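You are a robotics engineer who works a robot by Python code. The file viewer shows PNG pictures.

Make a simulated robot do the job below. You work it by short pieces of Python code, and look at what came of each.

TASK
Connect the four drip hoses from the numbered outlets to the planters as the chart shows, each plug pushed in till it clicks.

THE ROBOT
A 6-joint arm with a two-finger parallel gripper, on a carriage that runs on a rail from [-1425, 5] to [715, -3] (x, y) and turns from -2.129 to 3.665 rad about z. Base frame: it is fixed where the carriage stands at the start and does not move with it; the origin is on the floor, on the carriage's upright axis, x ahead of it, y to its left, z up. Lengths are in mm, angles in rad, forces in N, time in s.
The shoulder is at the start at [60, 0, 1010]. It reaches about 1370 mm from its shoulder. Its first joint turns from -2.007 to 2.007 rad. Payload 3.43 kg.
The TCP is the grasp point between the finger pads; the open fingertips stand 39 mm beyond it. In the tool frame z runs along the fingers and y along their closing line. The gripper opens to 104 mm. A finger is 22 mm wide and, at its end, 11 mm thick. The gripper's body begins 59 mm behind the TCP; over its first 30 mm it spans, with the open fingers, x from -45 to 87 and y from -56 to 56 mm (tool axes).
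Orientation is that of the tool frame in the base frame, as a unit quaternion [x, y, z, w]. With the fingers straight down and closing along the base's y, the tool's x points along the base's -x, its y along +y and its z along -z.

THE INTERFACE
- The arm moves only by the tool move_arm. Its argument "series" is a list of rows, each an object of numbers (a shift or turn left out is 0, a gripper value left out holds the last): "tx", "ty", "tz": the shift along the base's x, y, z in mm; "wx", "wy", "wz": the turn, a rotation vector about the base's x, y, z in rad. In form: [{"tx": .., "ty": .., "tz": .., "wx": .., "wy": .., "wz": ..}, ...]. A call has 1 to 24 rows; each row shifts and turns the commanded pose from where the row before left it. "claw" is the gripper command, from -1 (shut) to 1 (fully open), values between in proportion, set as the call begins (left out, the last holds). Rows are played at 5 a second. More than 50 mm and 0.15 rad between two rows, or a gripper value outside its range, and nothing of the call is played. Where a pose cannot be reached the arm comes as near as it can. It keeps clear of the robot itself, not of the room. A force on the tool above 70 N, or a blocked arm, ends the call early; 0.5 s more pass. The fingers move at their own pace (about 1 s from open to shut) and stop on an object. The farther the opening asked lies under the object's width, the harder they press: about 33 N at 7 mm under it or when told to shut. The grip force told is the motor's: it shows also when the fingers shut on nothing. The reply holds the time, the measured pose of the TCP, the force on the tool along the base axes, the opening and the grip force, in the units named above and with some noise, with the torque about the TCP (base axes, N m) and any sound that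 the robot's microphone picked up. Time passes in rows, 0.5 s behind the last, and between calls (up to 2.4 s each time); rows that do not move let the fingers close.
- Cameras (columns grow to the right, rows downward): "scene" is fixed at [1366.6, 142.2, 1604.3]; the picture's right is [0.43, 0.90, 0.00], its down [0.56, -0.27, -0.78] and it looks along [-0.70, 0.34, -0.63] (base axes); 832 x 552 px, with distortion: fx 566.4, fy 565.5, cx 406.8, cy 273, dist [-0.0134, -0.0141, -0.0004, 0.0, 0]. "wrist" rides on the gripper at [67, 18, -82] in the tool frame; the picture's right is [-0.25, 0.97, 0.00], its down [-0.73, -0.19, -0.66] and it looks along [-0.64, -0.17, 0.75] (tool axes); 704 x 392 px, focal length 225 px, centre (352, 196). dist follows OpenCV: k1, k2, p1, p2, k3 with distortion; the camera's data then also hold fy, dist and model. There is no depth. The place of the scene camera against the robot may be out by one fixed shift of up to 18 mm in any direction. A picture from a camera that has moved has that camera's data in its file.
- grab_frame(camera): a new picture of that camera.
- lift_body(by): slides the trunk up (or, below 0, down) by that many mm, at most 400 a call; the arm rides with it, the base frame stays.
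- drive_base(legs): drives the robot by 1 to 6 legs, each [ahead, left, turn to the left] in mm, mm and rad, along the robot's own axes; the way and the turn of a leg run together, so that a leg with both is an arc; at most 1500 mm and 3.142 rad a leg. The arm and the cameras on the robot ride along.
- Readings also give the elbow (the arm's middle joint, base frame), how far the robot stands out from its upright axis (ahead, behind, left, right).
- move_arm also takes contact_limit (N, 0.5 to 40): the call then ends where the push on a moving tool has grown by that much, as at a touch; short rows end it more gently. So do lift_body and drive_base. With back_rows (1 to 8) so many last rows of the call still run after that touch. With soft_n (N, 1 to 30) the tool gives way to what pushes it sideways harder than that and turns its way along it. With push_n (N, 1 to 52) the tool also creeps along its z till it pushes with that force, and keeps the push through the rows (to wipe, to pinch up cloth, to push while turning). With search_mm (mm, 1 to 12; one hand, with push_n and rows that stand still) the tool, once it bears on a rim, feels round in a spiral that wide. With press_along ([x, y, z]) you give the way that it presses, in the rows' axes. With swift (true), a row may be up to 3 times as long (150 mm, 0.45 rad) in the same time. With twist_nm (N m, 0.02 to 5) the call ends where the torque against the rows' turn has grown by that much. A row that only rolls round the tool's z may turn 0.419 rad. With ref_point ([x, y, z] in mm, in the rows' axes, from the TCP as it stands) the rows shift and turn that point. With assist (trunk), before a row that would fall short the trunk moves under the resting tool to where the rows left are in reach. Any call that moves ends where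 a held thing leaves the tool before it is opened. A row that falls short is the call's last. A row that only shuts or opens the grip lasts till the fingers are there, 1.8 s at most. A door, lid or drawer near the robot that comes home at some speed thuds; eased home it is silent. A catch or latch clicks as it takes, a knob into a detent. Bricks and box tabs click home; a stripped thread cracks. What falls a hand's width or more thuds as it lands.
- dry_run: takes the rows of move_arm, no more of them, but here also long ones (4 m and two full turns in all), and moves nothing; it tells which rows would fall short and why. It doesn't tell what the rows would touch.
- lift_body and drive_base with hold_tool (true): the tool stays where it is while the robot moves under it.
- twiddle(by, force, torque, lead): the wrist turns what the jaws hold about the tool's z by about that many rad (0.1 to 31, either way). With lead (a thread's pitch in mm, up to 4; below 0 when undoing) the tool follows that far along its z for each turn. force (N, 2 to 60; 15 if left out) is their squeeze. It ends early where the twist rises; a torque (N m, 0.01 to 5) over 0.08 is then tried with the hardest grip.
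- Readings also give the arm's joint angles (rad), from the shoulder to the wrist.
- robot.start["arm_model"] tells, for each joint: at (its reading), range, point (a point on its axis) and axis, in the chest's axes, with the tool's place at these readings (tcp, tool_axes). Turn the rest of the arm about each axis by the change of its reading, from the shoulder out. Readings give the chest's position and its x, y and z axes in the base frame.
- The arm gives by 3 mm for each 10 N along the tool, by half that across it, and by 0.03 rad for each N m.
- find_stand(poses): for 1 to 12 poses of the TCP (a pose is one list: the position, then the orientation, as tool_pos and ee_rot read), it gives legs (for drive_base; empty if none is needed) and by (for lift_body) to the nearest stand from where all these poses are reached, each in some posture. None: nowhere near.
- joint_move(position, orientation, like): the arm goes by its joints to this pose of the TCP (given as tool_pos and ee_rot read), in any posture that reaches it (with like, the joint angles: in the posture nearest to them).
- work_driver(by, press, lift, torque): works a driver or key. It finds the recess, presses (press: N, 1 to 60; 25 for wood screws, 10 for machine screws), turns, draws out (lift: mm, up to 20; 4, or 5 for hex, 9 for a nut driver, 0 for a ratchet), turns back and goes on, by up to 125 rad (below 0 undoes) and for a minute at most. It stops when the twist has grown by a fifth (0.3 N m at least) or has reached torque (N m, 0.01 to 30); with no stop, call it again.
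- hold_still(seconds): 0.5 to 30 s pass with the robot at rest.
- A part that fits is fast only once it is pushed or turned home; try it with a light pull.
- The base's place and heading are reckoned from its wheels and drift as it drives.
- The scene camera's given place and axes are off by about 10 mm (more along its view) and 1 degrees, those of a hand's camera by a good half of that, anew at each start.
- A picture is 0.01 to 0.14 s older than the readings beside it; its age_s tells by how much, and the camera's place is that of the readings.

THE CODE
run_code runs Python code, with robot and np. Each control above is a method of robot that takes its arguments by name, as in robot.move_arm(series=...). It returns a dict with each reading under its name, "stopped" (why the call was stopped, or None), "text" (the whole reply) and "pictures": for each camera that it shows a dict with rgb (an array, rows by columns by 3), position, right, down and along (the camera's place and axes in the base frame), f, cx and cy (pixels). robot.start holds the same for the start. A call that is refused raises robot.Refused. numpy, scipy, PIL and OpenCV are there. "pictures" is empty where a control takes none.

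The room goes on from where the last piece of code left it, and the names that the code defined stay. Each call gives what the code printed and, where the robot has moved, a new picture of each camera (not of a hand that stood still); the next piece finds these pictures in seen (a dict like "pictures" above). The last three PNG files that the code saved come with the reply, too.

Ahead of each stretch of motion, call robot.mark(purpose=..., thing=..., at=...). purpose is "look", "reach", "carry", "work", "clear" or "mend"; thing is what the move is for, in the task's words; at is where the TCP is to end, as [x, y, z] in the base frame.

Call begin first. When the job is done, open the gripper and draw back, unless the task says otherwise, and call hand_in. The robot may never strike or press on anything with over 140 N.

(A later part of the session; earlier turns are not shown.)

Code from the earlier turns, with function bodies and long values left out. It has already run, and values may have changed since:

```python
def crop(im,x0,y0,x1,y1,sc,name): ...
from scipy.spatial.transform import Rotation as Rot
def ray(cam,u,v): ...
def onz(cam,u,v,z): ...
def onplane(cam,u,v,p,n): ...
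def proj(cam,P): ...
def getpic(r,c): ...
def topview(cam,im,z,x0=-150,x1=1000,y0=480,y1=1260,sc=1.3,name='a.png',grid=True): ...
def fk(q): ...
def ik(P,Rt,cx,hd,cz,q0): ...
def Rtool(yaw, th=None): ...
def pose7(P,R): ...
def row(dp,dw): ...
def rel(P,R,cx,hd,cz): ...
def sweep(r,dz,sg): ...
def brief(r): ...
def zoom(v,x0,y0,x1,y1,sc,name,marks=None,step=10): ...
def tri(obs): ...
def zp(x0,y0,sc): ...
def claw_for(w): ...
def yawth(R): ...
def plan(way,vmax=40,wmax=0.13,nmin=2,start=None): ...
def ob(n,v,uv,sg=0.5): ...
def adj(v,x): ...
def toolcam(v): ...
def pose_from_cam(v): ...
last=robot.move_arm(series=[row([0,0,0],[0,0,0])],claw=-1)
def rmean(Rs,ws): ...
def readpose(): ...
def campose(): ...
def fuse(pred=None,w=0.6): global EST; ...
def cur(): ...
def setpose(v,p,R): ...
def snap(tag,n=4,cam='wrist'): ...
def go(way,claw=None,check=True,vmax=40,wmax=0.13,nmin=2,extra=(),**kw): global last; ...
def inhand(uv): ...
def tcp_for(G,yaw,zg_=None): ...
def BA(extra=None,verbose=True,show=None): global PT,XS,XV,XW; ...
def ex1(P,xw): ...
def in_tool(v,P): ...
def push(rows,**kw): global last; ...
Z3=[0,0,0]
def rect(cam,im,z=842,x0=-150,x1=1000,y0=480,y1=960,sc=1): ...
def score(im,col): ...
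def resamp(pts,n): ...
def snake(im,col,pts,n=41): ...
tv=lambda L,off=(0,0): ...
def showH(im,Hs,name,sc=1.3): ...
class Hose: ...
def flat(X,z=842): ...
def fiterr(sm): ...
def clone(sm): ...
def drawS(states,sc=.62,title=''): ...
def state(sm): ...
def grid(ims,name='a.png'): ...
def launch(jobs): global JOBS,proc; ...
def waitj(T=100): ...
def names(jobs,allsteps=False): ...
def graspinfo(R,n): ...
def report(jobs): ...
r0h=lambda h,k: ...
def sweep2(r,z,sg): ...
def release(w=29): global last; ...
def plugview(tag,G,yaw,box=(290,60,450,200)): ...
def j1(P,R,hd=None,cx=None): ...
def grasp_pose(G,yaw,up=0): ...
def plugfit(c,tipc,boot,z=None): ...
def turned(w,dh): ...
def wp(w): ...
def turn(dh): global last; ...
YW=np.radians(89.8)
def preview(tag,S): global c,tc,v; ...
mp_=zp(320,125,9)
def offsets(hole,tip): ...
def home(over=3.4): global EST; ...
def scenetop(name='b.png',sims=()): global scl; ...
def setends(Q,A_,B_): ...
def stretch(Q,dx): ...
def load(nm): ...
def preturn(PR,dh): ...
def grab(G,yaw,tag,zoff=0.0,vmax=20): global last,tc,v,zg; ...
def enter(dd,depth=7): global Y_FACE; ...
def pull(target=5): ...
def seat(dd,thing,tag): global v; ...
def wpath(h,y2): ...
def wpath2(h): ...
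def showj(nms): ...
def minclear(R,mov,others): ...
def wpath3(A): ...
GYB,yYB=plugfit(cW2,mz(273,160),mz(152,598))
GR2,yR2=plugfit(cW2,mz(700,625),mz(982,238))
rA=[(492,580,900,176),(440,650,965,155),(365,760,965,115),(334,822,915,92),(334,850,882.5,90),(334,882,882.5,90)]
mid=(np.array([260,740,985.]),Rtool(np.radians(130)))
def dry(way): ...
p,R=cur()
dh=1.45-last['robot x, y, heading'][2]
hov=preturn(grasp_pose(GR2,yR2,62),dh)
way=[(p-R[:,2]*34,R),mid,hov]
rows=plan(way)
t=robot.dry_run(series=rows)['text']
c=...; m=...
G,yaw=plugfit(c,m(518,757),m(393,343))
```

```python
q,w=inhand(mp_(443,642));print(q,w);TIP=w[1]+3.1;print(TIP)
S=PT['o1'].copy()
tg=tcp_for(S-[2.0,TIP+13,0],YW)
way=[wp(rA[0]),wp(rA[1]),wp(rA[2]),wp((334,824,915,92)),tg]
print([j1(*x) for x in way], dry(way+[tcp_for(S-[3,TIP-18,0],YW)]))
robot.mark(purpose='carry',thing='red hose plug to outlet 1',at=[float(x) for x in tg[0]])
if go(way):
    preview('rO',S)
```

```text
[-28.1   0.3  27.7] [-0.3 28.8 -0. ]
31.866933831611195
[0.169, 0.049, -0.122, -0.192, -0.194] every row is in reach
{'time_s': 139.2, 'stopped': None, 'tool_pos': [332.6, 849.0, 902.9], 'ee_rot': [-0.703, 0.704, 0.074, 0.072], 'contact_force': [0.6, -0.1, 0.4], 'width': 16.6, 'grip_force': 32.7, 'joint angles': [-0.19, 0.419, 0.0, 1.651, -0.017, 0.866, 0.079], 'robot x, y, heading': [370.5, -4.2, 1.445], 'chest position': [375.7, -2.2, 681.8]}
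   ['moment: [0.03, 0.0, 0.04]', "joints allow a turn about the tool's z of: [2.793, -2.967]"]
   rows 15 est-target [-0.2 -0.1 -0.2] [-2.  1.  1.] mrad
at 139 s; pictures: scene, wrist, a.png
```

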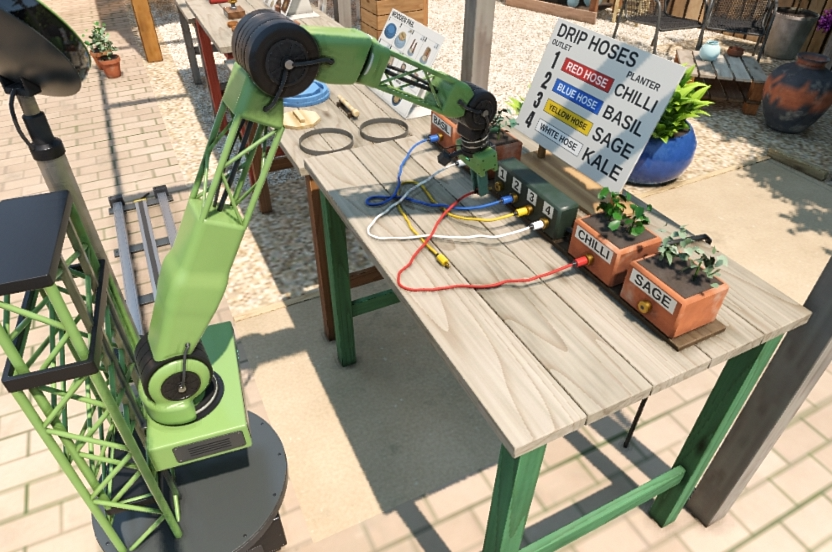

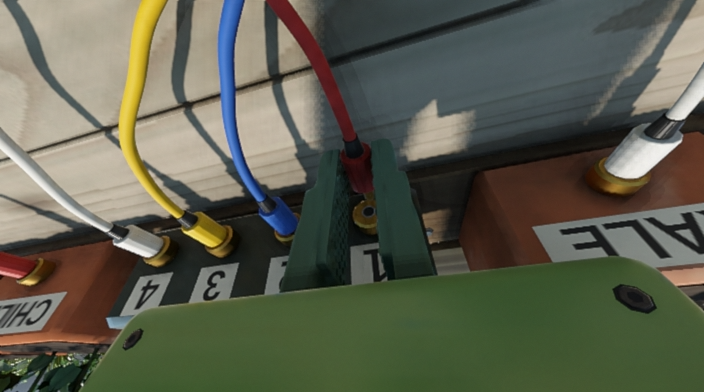

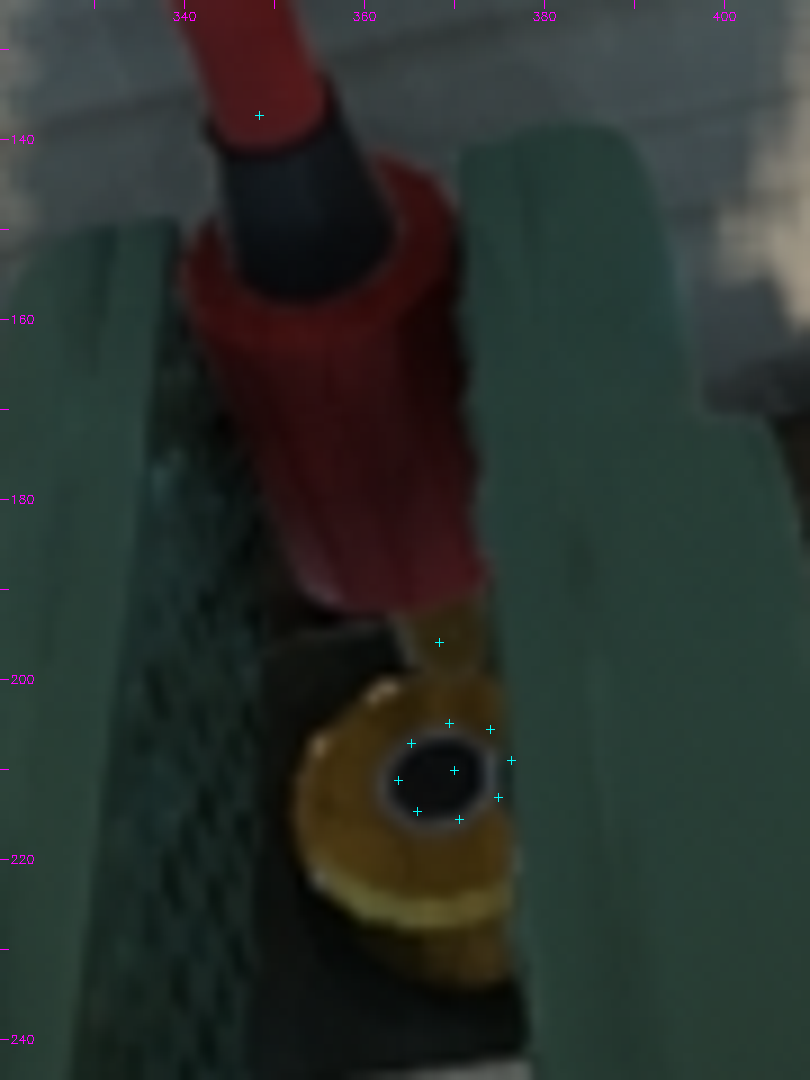

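```python
dd=offsets(mp_(437,780),mp_(443,642))+[-0.3,0,0.7]
ok=seat(dd,'red hose plug into outlet 1','rO2');print(ok)
```

```text
hole [335.7 899.1 882.2] tip centre [331.7 881.9 881.9] shift [ 4.  14.   0.3]
{'time_s': 141.0, 'stopped': None, 'tool_pos': [335.7, 868.3, 904.8], 'ee_rot': [0.704, -0.703, -0.072, -0.069], 'contact_force': [-2.5, -1.7, -3.4], 'width': 16.6, 'grip_force': 32.9, 'joint angles': [-0.183, 0.445, 0.0, 1.599, -0.012, 0.897, 0.065], 'robot x, y, heading': [370.4, -4.2, 1.445], 'chest position': [375.6, -2.1, 681.7]}
   ['moment: [-0.16, 0.03, 0.09]', "joints allow a turn about the tool's z of: [2.793, -2.967]"]
   est [335.5 869.2 904.5] moved [ 3.6 20.5  1.3]
{'time_s': 142.8, 'stopped': None, 'tool_pos': [335.7, 879.2, 904.9], 'ee_rot': [-0.704, 0.704, 0.071, 0.068], 'contact_force': [-1.8, -15.9, 0.6], 'width': 16.6, 'grip_force': 32.5, 'joint angles': [-0.182, 0.461, 0.0, 1.574, -0.012, 0.911, 0.065], 'robot x, y, heading': [370.4, -4.3, 1.445], 'chest position': [375.6, -2.5, 681.7]}
   ['moment: [-0.21, 0.03, 0.01]', "joints allow a turn about the tool's z of: [2.793, -2.967]", 'heard: snap']
   est [335. 881. 904.] moved [-0.6 11.8 -0.5]
{'time_s': 143.7, 'stopped': None, 'tool_pos': [335.7, 879.0, 904.6], 'ee_rot': [0.703, -0.703, -0.075, -0.073], 'contact_force': [0.0, 0.9, 2.6], 'width': 16.6, 'grip_force': 32.6, 'joint angles': [-0.183, 0.457, 0.0, 1.581, -0.014, 0.897, 0.066], 'robot x, y, heading': [370.5, -4.2, 1.443], 'chest position': [375.7, -2.2, 681.7]}
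   ['mean force: [-0.32, 0.15, 1.53]', 'moment: [0.02, 0.03, 0.03]', "joints allow a turn about the tool's z of: [2.793, -2.967]"]
   est [335.4 878.2 904. ] moved [ 0.3 -4.5  0.4]
True
at 144 s; pictures: scene, wrist, a.png
```

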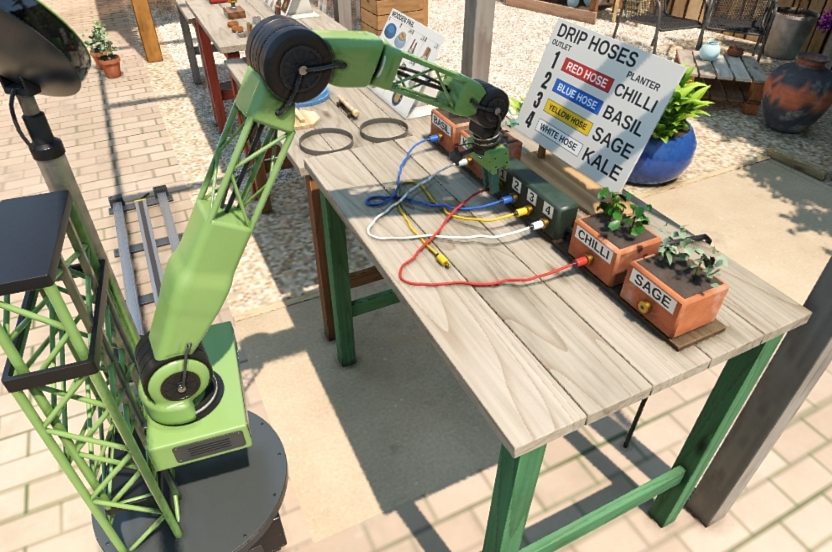

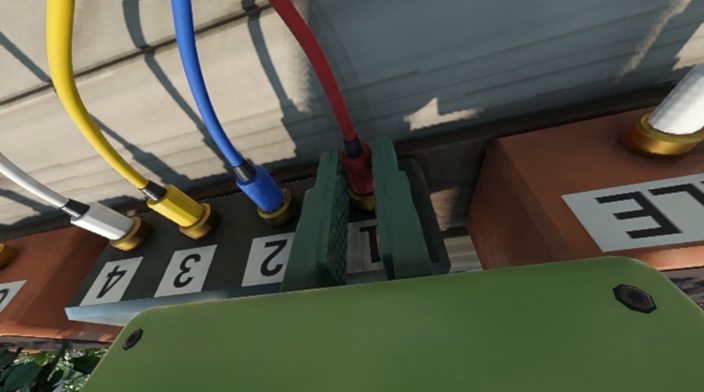

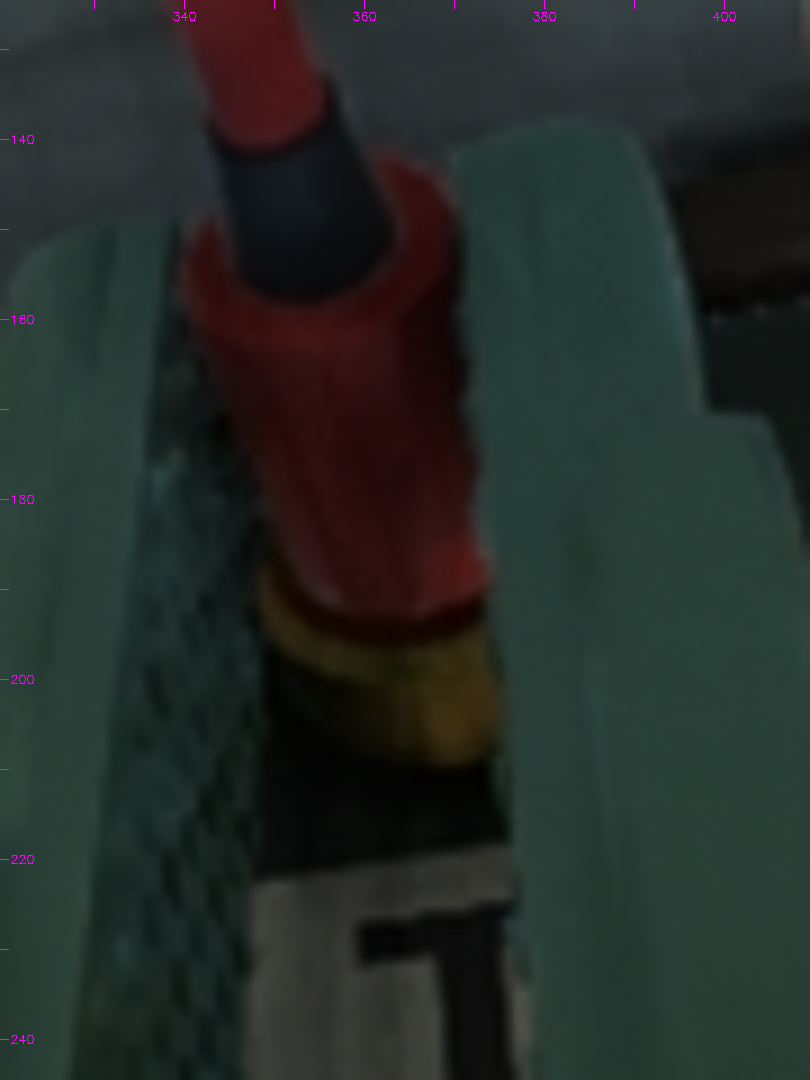

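```python
push([row([0,-0.7,0],Z3)]*2+[row(Z3,Z3)]*2)
v=snap('rO3');zoom(v,320,125,410,245,9,'a.png');
```

```text
{'time_s': 144.6, 'stopped': None, 'tool_pos': [335.7, 878.7, 904.4], 'ee_rot': [-0.703, 0.703, 0.076, 0.075], 'contact_force': [-0.8, 8.6, 2.9], 'width': 16.6, 'grip_force': 33.2, 'joint angles': [-0.183, 0.454, 0.0, 1.587, -0.014, 0.887, 0.068], 'robot x, y, heading': [370.5, -4.2, 1.445], 'chest position': [375.6, -2.0, 681.7]}
   ['mean force: [-1.37, 7.92, 3.56]', 'moment: [0.25, 0.0, 0.06]', "joints allow a turn about the tool's z of: [2.793, -2.967]"]
   est [335.2 877.5 904. ] moved [-0.2 -0.7 -0. ]
at 145 s; pictures: scene, wrist, a.png
```

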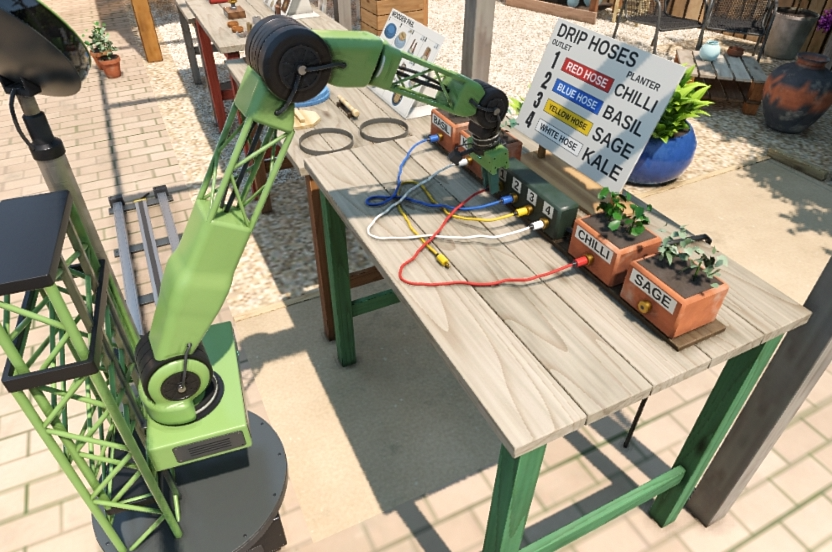

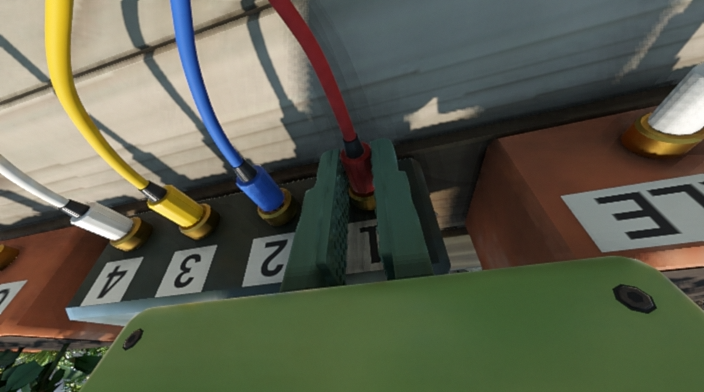

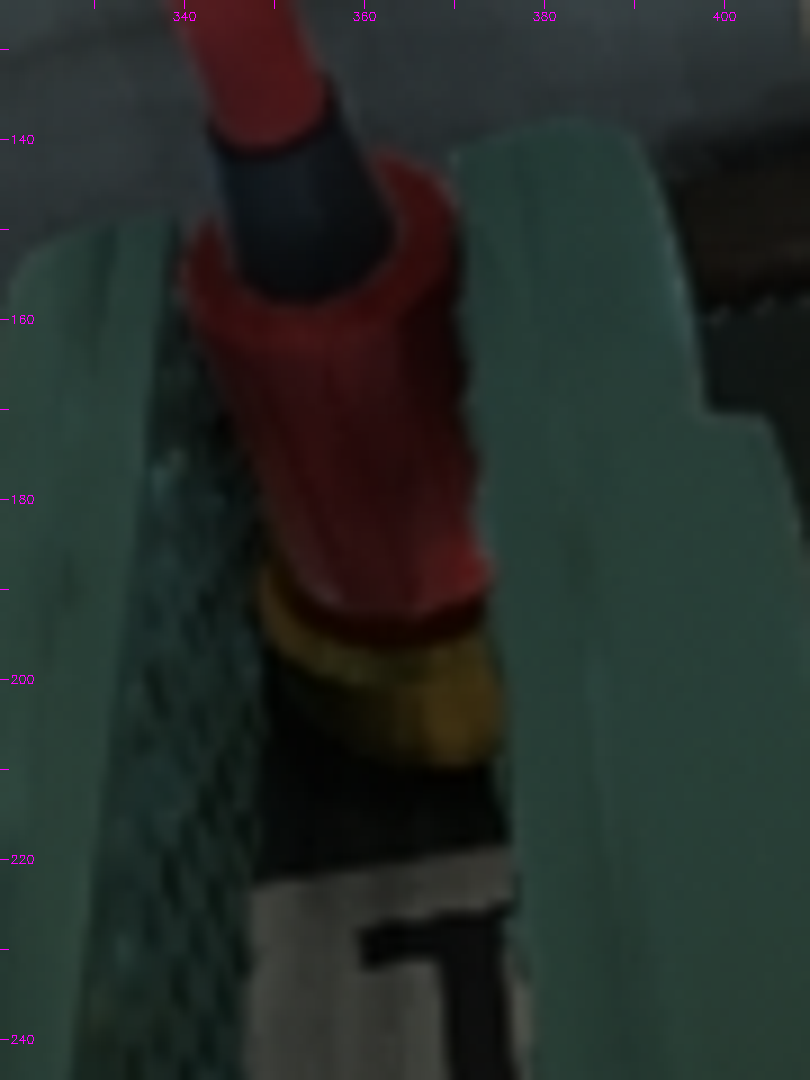

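```python
scenetop()
p,R=cur()
hov=grasp_pose(GYB,yYB,62)
mid=(np.array([410,760,975.]),Rtool(np.radians(48)))
way=[(p-R[:,2]*34,R),mid,hov]
print([j1(*w) for w in way])
rows=plan(way);print(len(rows),robot.dry_run(series=rows)['text'])
S=PT['SAGE'].copy()
for hd in (1.15,1.2,1.23,1.26,1.3): print(hd,j1(*tcp_for(S-[3.5,45,0],YW),hd=hd),j1(*tcp_for(S-[0,15,0],YW),hd=hd),j1(*hov,hd=hd))
```

```text
[-0.187, -0.13, -0.014]
14 every row is in reach
1.15 0.105 0.092 -0.338
1.2 0.159 0.145 -0.283
1.23 0.191 0.177 -0.25
1.26 0.223 0.209 -0.217
1.3 0.266 0.252 -0.174
at 145 s; pictures: scene, wrist, b.png
```

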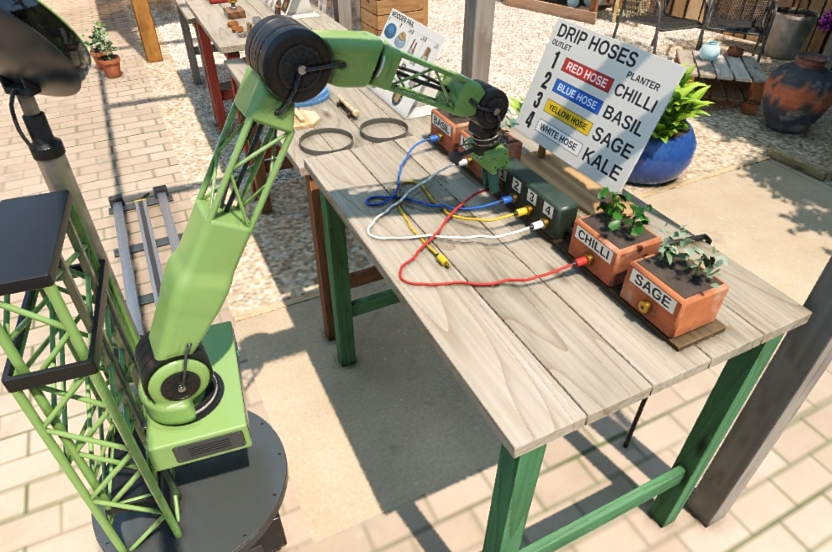

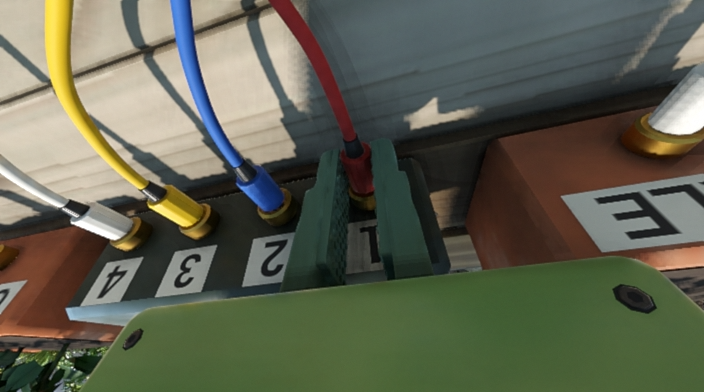

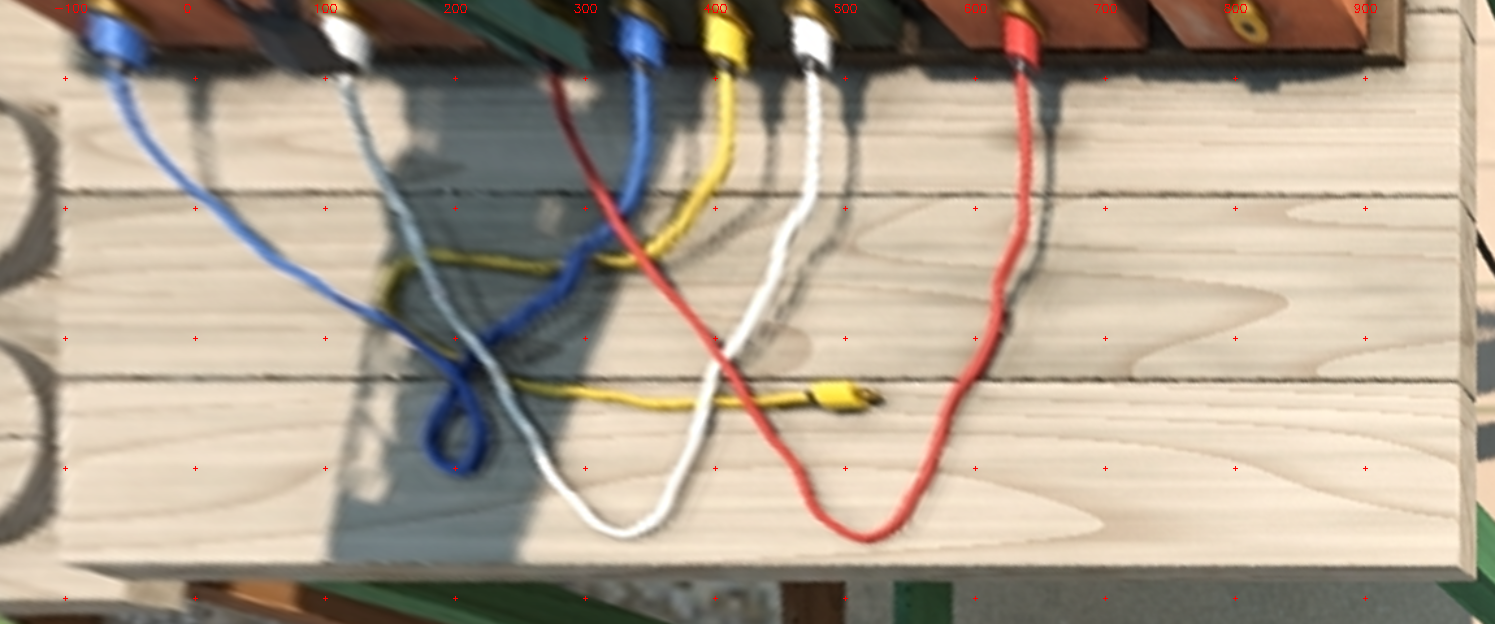

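```python
def ypath(a,dh,rest):
    return [(502,656,868,3),a,turned(a,dh/2),turned(a,dh)]+rest+[(839,850,882.5,90),(839,882,882.5,90)]
yC=ypath((512,672,900,14),-0.225,[(770,705,910,45),(832,810,898,85)])
yD=ypath((530,710,905,30),-0.225,[(785,730,912,55),(834,815,898,87)])
yE=ypath((530,710,960,30),-0.225,[(785,730,960,55),(834,815,915,87)])
for y_ in (yC,yD): print(np.round(y_))
launch([('A3_w1KALEr',[('r1','o1','A',rA),('y1','SAGE',t_,y_)]) for t_,y_ in (('C',yC),('D',yD),('E',yE))])
if waitj(110): showj(names(JOBS))
```

```text
[[502. 656. 868.   3.]
 [512. 672. 900.  14.]
 [587. 652. 900.   8.]
 [659. 625. 900.   1.]
 [770. 705. 910.  45.]
 [832. 810. 898.  85.]
 [839. 850. 882.  90.]
 [839. 882. 882.  90.]]
[[502. 656. 868.   3.]
 [530. 710. 905.  30.]
 [609. 688. 905.  24.]
 [685. 658. 905.  17.]
 [785. 730. 912.  55.]
 [834. 815. 898.  87.]
 [839. 850. 882.  90.]
 [839. 882. 882.  90.]]
done ['A3_w1KALEr_r1o1A_y1SAGEC', 'A3_w1KALEr_r1o1A_y1SAGED', 'A3_w1KALEr_r1o1A_y1SAGEE']
at 145 s; pictures: a.png
```

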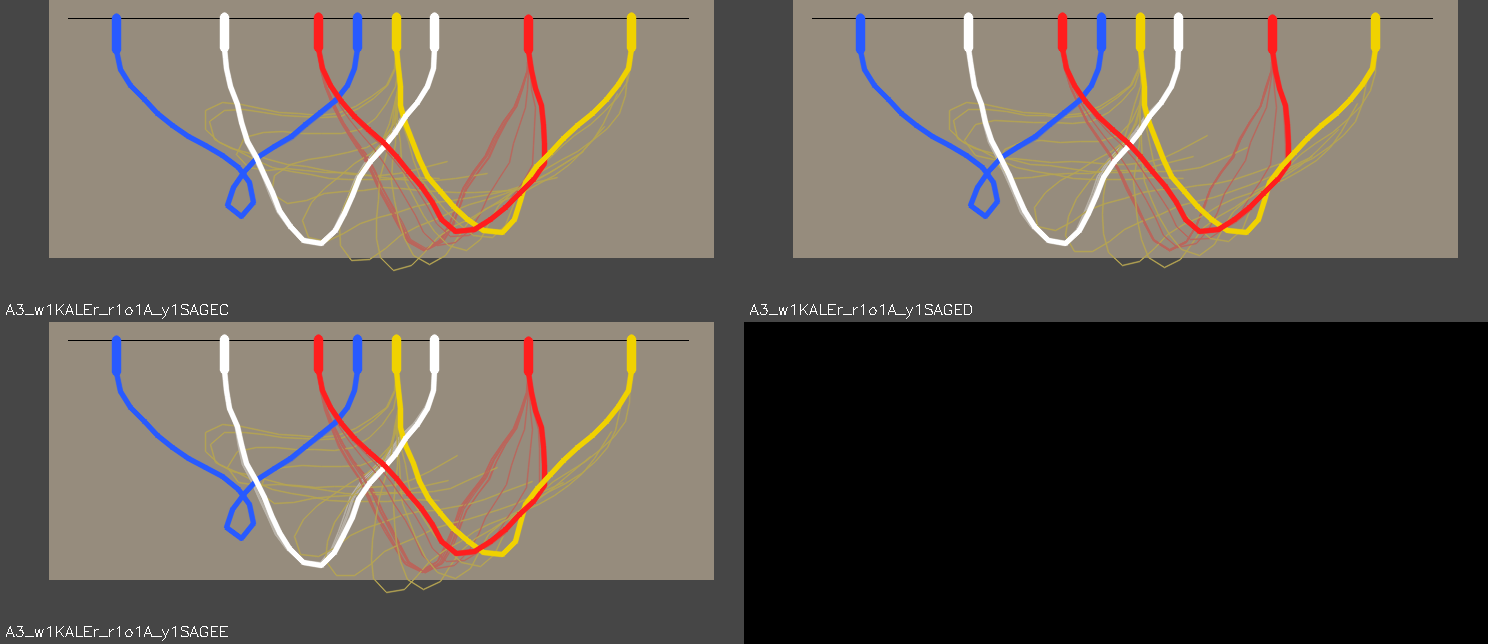

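```python
robot.mark(purpose='clear',thing='red hose plug in outlet 1',at=[float(x) for x in way[0][0]])
release(28)
robot.mark(purpose='reach',thing='free plug of the yellow hose',at=[float(x) for x in grasp_pose(GYB,yYB,0)[0]])
if go(way):
    v,c,m=plugview('y2',GYB,yYB,(290,30,450,170))
```

```text
{'time_s': 145.6, 'stopped': None, 'tool_pos': [335.2, 878.3, 903.2], 'ee_rot': [-0.703, 0.703, 0.076, 0.076], 'contact_force': [-0.8, -0.8, -0.3], 'width': 28.2, 'grip_force': 0.0, 'joint angles': [-0.183, 0.454, 0.0, 1.587, -0.014, 0.885, 0.066], 'robot x, y, heading': [370.5, -4.2, 1.445], 'chest position': [375.7, -2.1, 681.7]}
   ['mean force: [0.28, 0.13, 0.07]', 'moment: [0.0, -0.01, 0.01]', "joints allow a turn about the tool's z of: [2.793, -2.967]"]
{'time_s': 148.9, 'stopped': None, 'tool_pos': [493.7, 651.7, 930.5], 'ee_rot': [-0.009, 0.995, 0.0, 0.102], 'contact_force': [-0.2, 0.0, 0.3], 'width': 28.2, 'grip_force': 0.0, 'joint angles': [-0.007, 0.202, 0.0, 1.936, -0.243, 0.993, 1.567], 'robot x, y, heading': [370.5, -4.3, 1.445], 'chest position': [375.7, -2.2, 681.7]}
   ['moment: [0.05, -0.01, -0.02]', "joints allow a turn about the tool's z of: [1.396, -4.538]"]
   rows 14 est-target [-0.2 -0.7  0.1] [-1.  3. -2.] mrad
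at 149 s; pictures: scene, wrist, a.png
```

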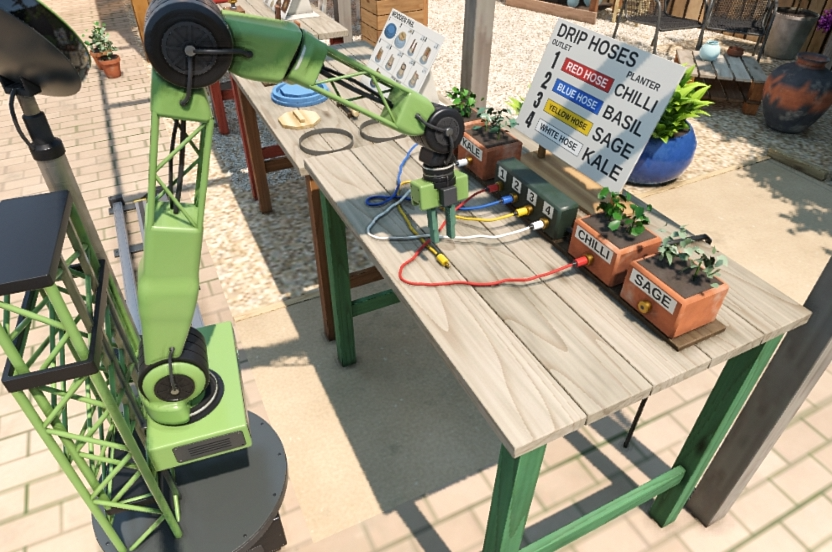

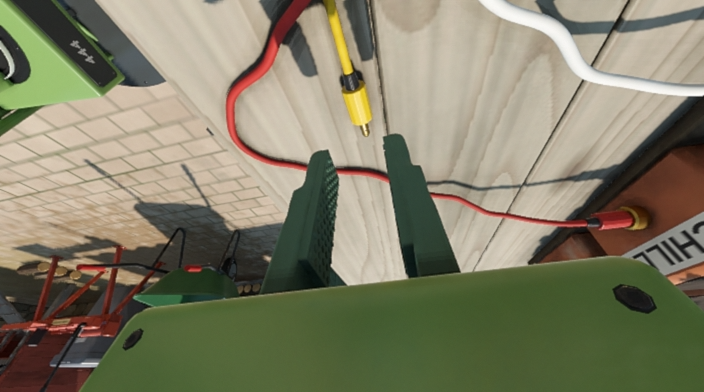

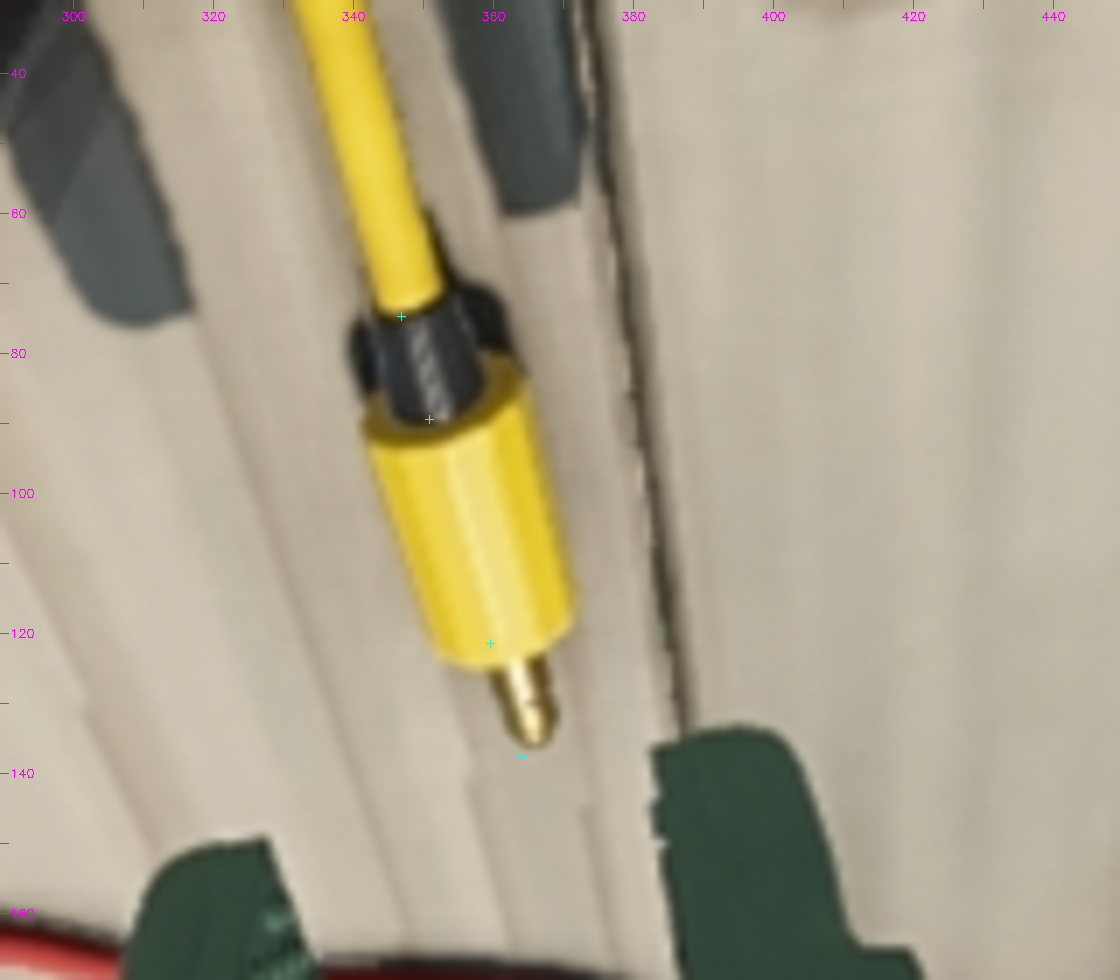

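```python
G,yaw=plugfit(c,m(532,720),m(409,291))
grab(G,yaw,'y2g')
```

```text
plug G [497.3 655.1 846.4] yaw 2.5 L 49.3
{'time_s': 150.4, 'stopped': None, 'tool_pos': [493.0, 654.9, 869.8], 'ee_rot': [-0.021, 0.994, 0.002, 0.104], 'contact_force': [-0.9, 0.4, 0.1], 'width': 28.2, 'grip_force': 0.1, 'joint angles': [-0.012, 0.25, 0.0, 2.016, -0.274, 0.862, 1.593], 'robot x, y, heading': [370.5, -4.2, 1.445], 'chest position': [375.6, -2.2, 681.7]}
   ['moment: [-0.02, -0.01, -0.02]', "joints allow a turn about the tool's z of: [1.396, -4.538]"]
   rows 5 est-target [-0.1 -0.   0.6] [-0.  1. -1.] mrad
TCP z 868.4603929415579
{'time_s': 151.1, 'stopped': None, 'tool_pos': [493.0, 655.1, 869.7], 'ee_rot': [-0.021, 0.994, 0.002, 0.104], 'contact_force': [-0.7, -0.4, 0.0], 'width': 17.0, 'grip_force': 33.1, 'joint angles': [-0.012, 0.25, 0.0, 2.016, -0.274, 0.862, 1.593], 'robot x, y, heading': [370.5, -4.2, 1.445], 'chest position': [375.7, -2.1, 681.7]}
   ['mean force: [0.03, -0.11, -0.11]', 'moment: [0.01, -0.02, 0.02]', "joints allow a turn about the tool's z of: [1.396, -4.538]"]
zg 22.635624599780982
at 151 s; pictures: scene, wrist, a.png
```

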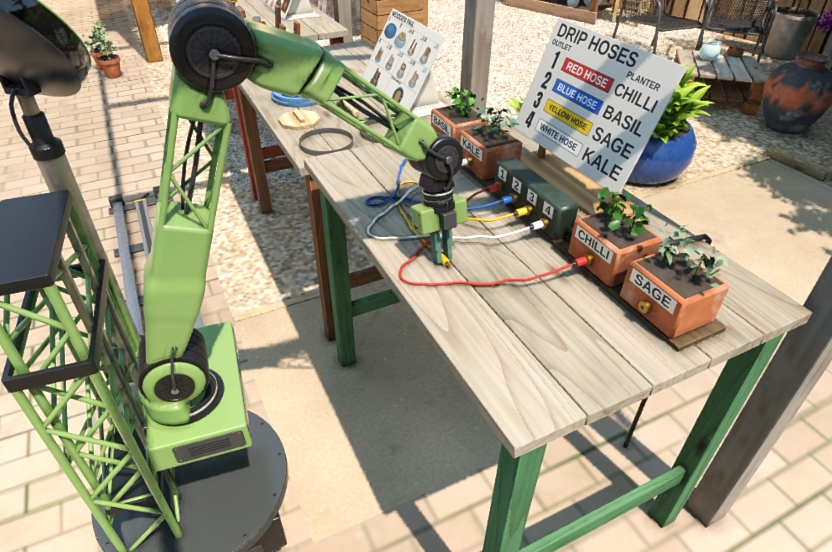

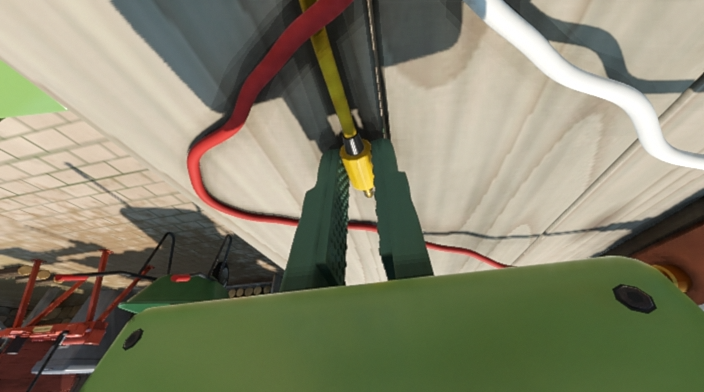

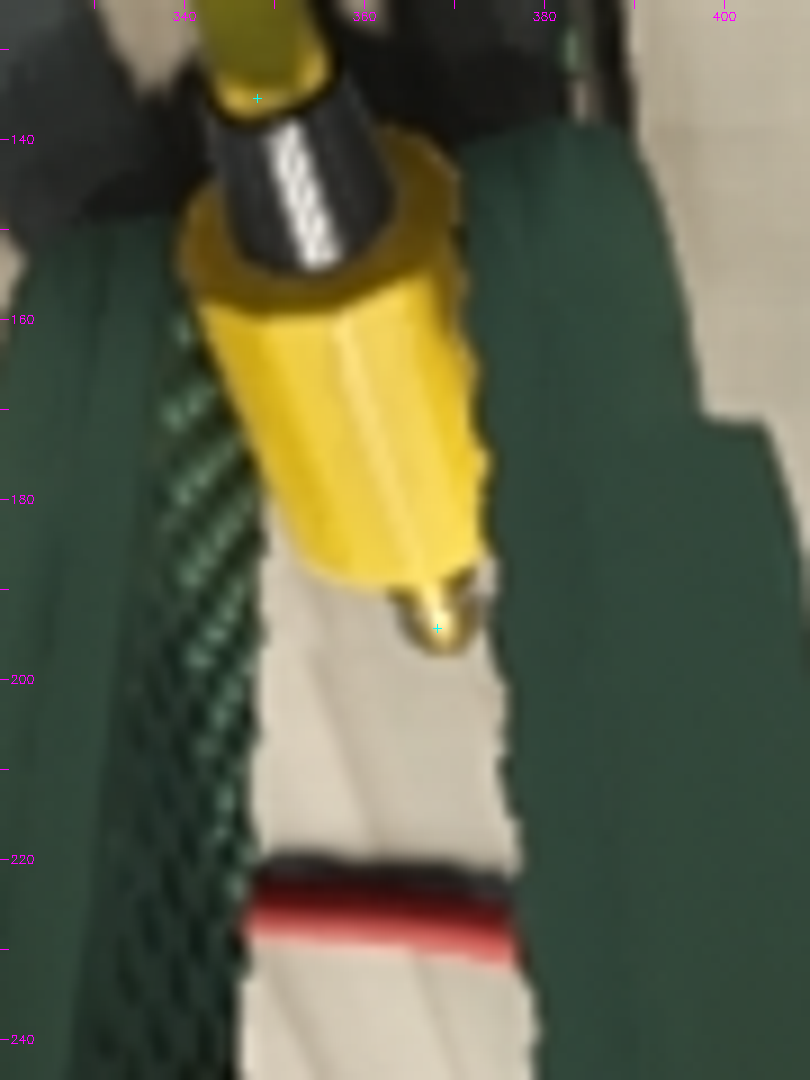

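```python
zg=23.7
q,w=inhand(mp_(441,618));print(q,w);TIP=w[1]+3.1;print(TIP)
S=PT['SAGE'].copy()
tg=tcp_for(S-[3.0,TIP+13,0],YW)
a=(528,705,912,28);dh=-0.235
way1=[wp((501,657,870,4)),wp(a)]
way2=[wp((785,730,915,55)),wp((833,812,900,87)),tg]
print([j1(*x) for x in way1],[j1(*x,hd=1.445+dh) for x in way2],dry(way1+[preturn(x,dh) for x in way2]))
robot.mark(purpose='carry',thing='yellow hose plug to SAGE',at=[float(x) for x in tg[0]])
if go(way1) and not last['stopped']:
    turn(dh)
    if not last['stopped'] and np.abs(last['contact_force']).max()<5 and go(way2,vmax=34):
        preview('yS',S)
```

```text
[-27.5   0.3  29.5] [-0.3 28.1 -0. ]
31.17746221776329
[-0.012, 0.035] [0.154, 0.188, 0.17] every row is in reach
{'time_s': 152.5, 'stopped': None, 'tool_pos': [523.4, 703.2, 934.4], 'ee_rot': [-0.24, 0.965, 0.027, 0.102], 'contact_force': [-0.8, 0.0, -0.8], 'width': 17.0, 'grip_force': 32.7, 'joint angles': [0.038, 0.244, 0.0, 1.862, -0.211, 0.915, 1.04], 'robot x, y, heading': [370.5, -4.3, 1.445], 'chest position': [375.7, -2.1, 681.7]}
   ['moment: [0.02, -0.02, -0.04]', "joints allow a turn about the tool's z of: [1.92, -4.014]"]
   rows 5 est-target [-0.1  0.1 -0.2] [ 1. -0.  0.] mrad
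{'time_s': 153.8, 'stopped': None, 'tool_pos': [684.9, 647.5, 935.1], 'ee_rot': [-0.124, 0.987, 0.014, 0.105], 'contact_force': [-0.4, -0.2, 0.3], 'width': 17.0, 'grip_force': 32.8, 'joint angles': [0.038, 0.243, 0.0, 1.864, -0.213, 0.915, 1.042], 'robot x, y, heading': [374.2, -1.8, 1.211], 'chest position': [375.6, -2.1, 681.7]}
   ['moment: [-0.01, -0.01, -0.02]']
{'time_s': 156.9, 'stopped': None, 'tool_pos': [835.6, 847.1, 904.8], 'ee_rot': [-0.702, 0.704, 0.074, 0.075], 'contact_force': [-0.1, 0.1, -0.8], 'width': 17.1, 'grip_force': 32.6, 'joint angles': [0.169, 0.585, 0.0, 1.34, 0.122, 1.037, -0.579], 'robot x, y, heading': [374.3, -1.8, 1.211], 'chest position': [375.6, -2.2, 681.7]}
   ['moment: [0.03, 0.0, -0.03]', "joints allow a turn about the tool's z of: [3.491, -2.443]"]
   rows 13 est-target [-0.5  0.  -0.4] [ 0. -0.  1.] mrad
at 157 s; pictures: scene, wrist, a.png
```

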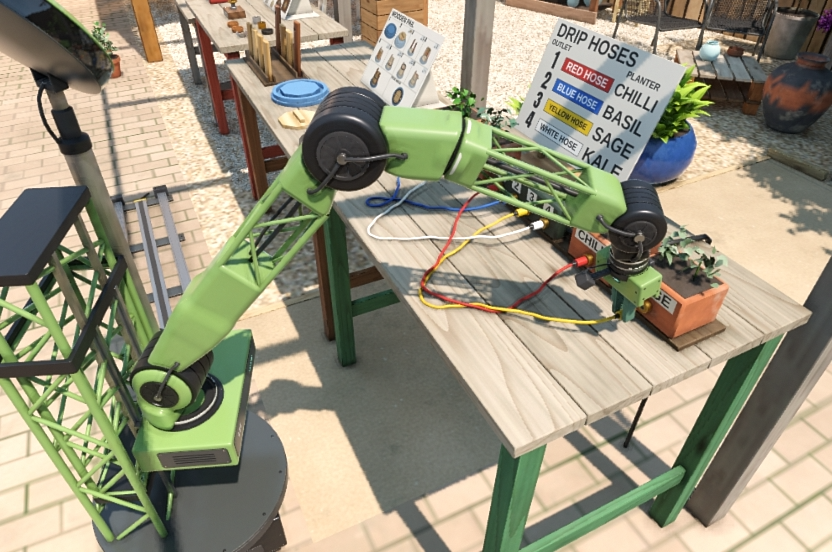

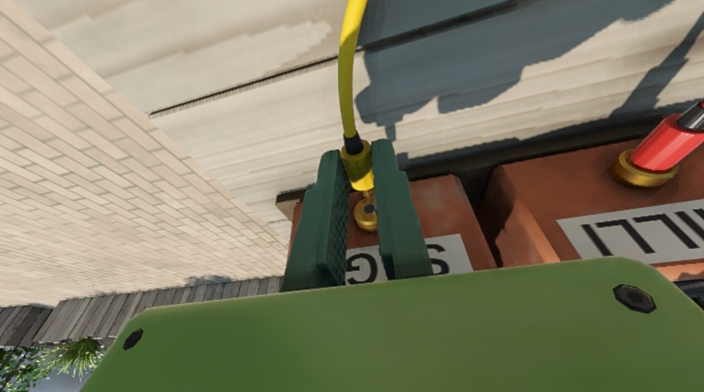

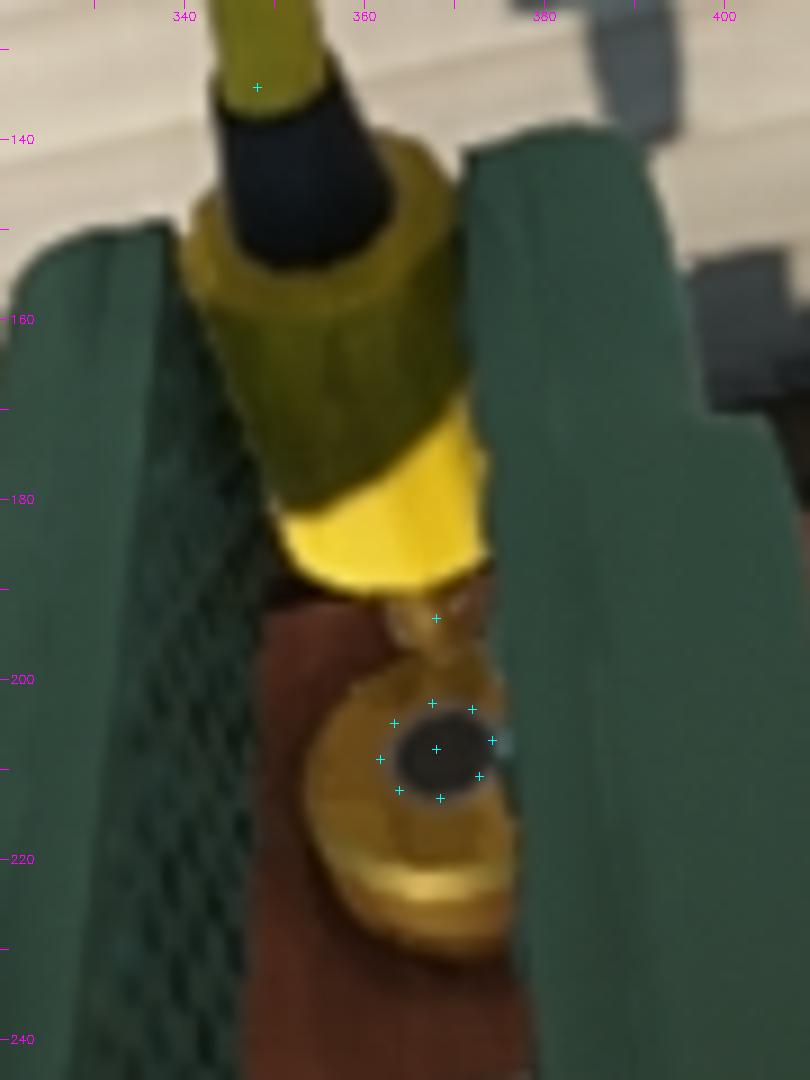

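```python
dd=offsets(mp_(445,754),mp_(440,618))+[-0.3,0,0.3]
ok=seat(dd,'yellow hose plug into SAGE','yS2');print(ok)
```

```text
hole [838.4 897.1 882.2] tip centre [835.3 880.1 881.9] shift [ 3.1 13.8  0.3]
{'time_s': 158.8, 'stopped': None, 'tool_pos': [837.2, 868.1, 906.2], 'ee_rot': [0.704, -0.703, -0.073, -0.071], 'contact_force': [-4.1, -2.0, -3.4], 'width': 16.8, 'grip_force': 32.8, 'joint angles': [0.161, 0.616, 0.0, 1.274, 0.119, 1.079, -0.569], 'robot x, y, heading': [374.2, -1.8, 1.211], 'chest position': [375.6, -2.1, 681.7]}
   ['moment: [-0.16, 0.13, 0.11]', "joints allow a turn about the tool's z of: [3.491, -2.443]"]
   est [838.  867.9 905.7] moved [ 2.6 20.8  0.7]
{'time_s': 160.6, 'stopped': None, 'tool_pos': [838.1, 878.2, 906.3], 'ee_rot': [-0.702, 0.705, 0.071, 0.071], 'contact_force': [2.0, -12.0, 0.4], 'width': 16.8, 'grip_force': 32.9, 'joint angles': [0.154, 0.63, 0.0, 1.25, 0.112, 1.089, -0.553], 'robot x, y, heading': [374.3, -1.8, 1.211], 'chest position': [375.7, -2.3, 681.7]}
   ['moment: [-0.23, 0.02, -0.03]', "joints allow a turn about the tool's z of: [3.491, -2.443]", 'heard: snap']
   est [837.5 879.4 905.6] moved [-0.6 11.5 -0.1]
{'time_s': 161.5, 'stopped': None, 'tool_pos': [838.0, 878.0, 906.0], 'ee_rot': [-0.701, 0.705, 0.074, 0.075], 'contact_force': [1.5, 0.4, 2.1], 'width': 16.8, 'grip_force': 32.9, 'joint angles': [0.155, 0.627, 0.0, 1.257, 0.117, 1.075, -0.557], 'robot x, y, heading': [374.3, -1.8, 1.211], 'chest position': [375.7, -2.2, 681.7]}
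   ['mean force: [1.45, -0.27, 2.22]', 'moment: [0.03, -0.04, -0.02]', "joints allow a turn about the tool's z of: [3.491, -2.443]"]
   est [837.4 876.8 905.4] moved [ 0.1 -4.1  0.5]
True
at 162 s; pictures: scene, wrist, a.png
```

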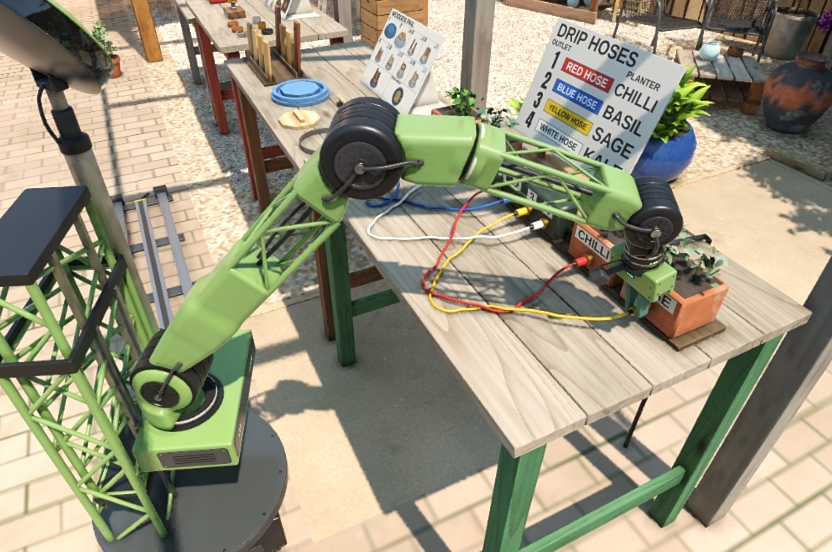

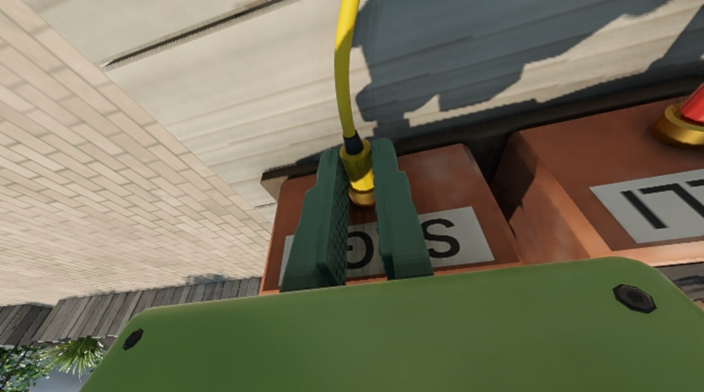

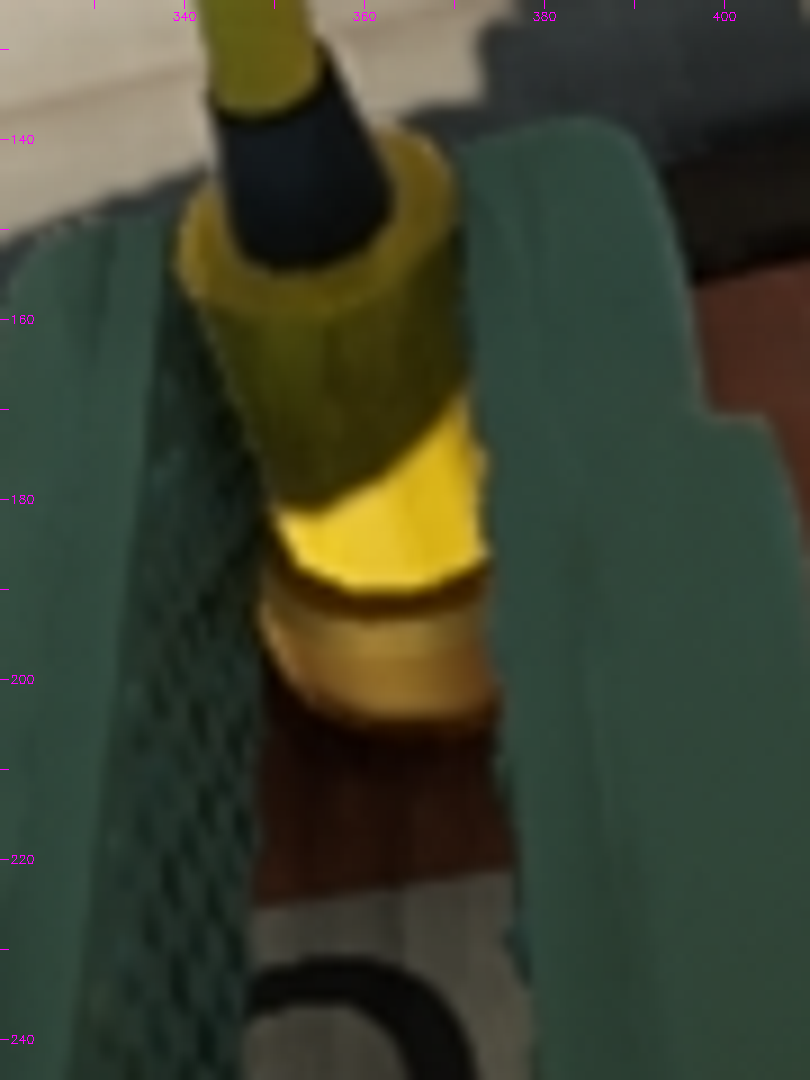

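```python
push([row([0,-0.65,0],Z3)]*2+[row(Z3,Z3)]*2)
v=snap('yS3');zoom(v,320,125,410,245,9,'a.png');
```

```text
{'time_s': 162.4, 'stopped': None, 'tool_pos': [837.3, 876.9, 905.4], 'ee_rot': [-0.701, 0.705, 0.077, 0.078], 'contact_force': [1.1, 7.4, 3.4], 'width': 16.8, 'grip_force': 33.0, 'joint angles': [0.157, 0.623, 0.0, 1.264, 0.12, 1.065, -0.56], 'robot x, y, heading': [374.3, -1.8, 1.211], 'chest position': [375.6, -2.0, 681.7]}
   ['mean force: [0.7, 7.33, 3.17]', 'moment: [0.22, 0.0, -0.05]', "joints allow a turn about the tool's z of: [3.491, -2.443]"]
   est [837.4 876.1 905.6] moved [ 0.  -0.7  0.2]
at 162 s; pictures: scene, wrist, a.png
```

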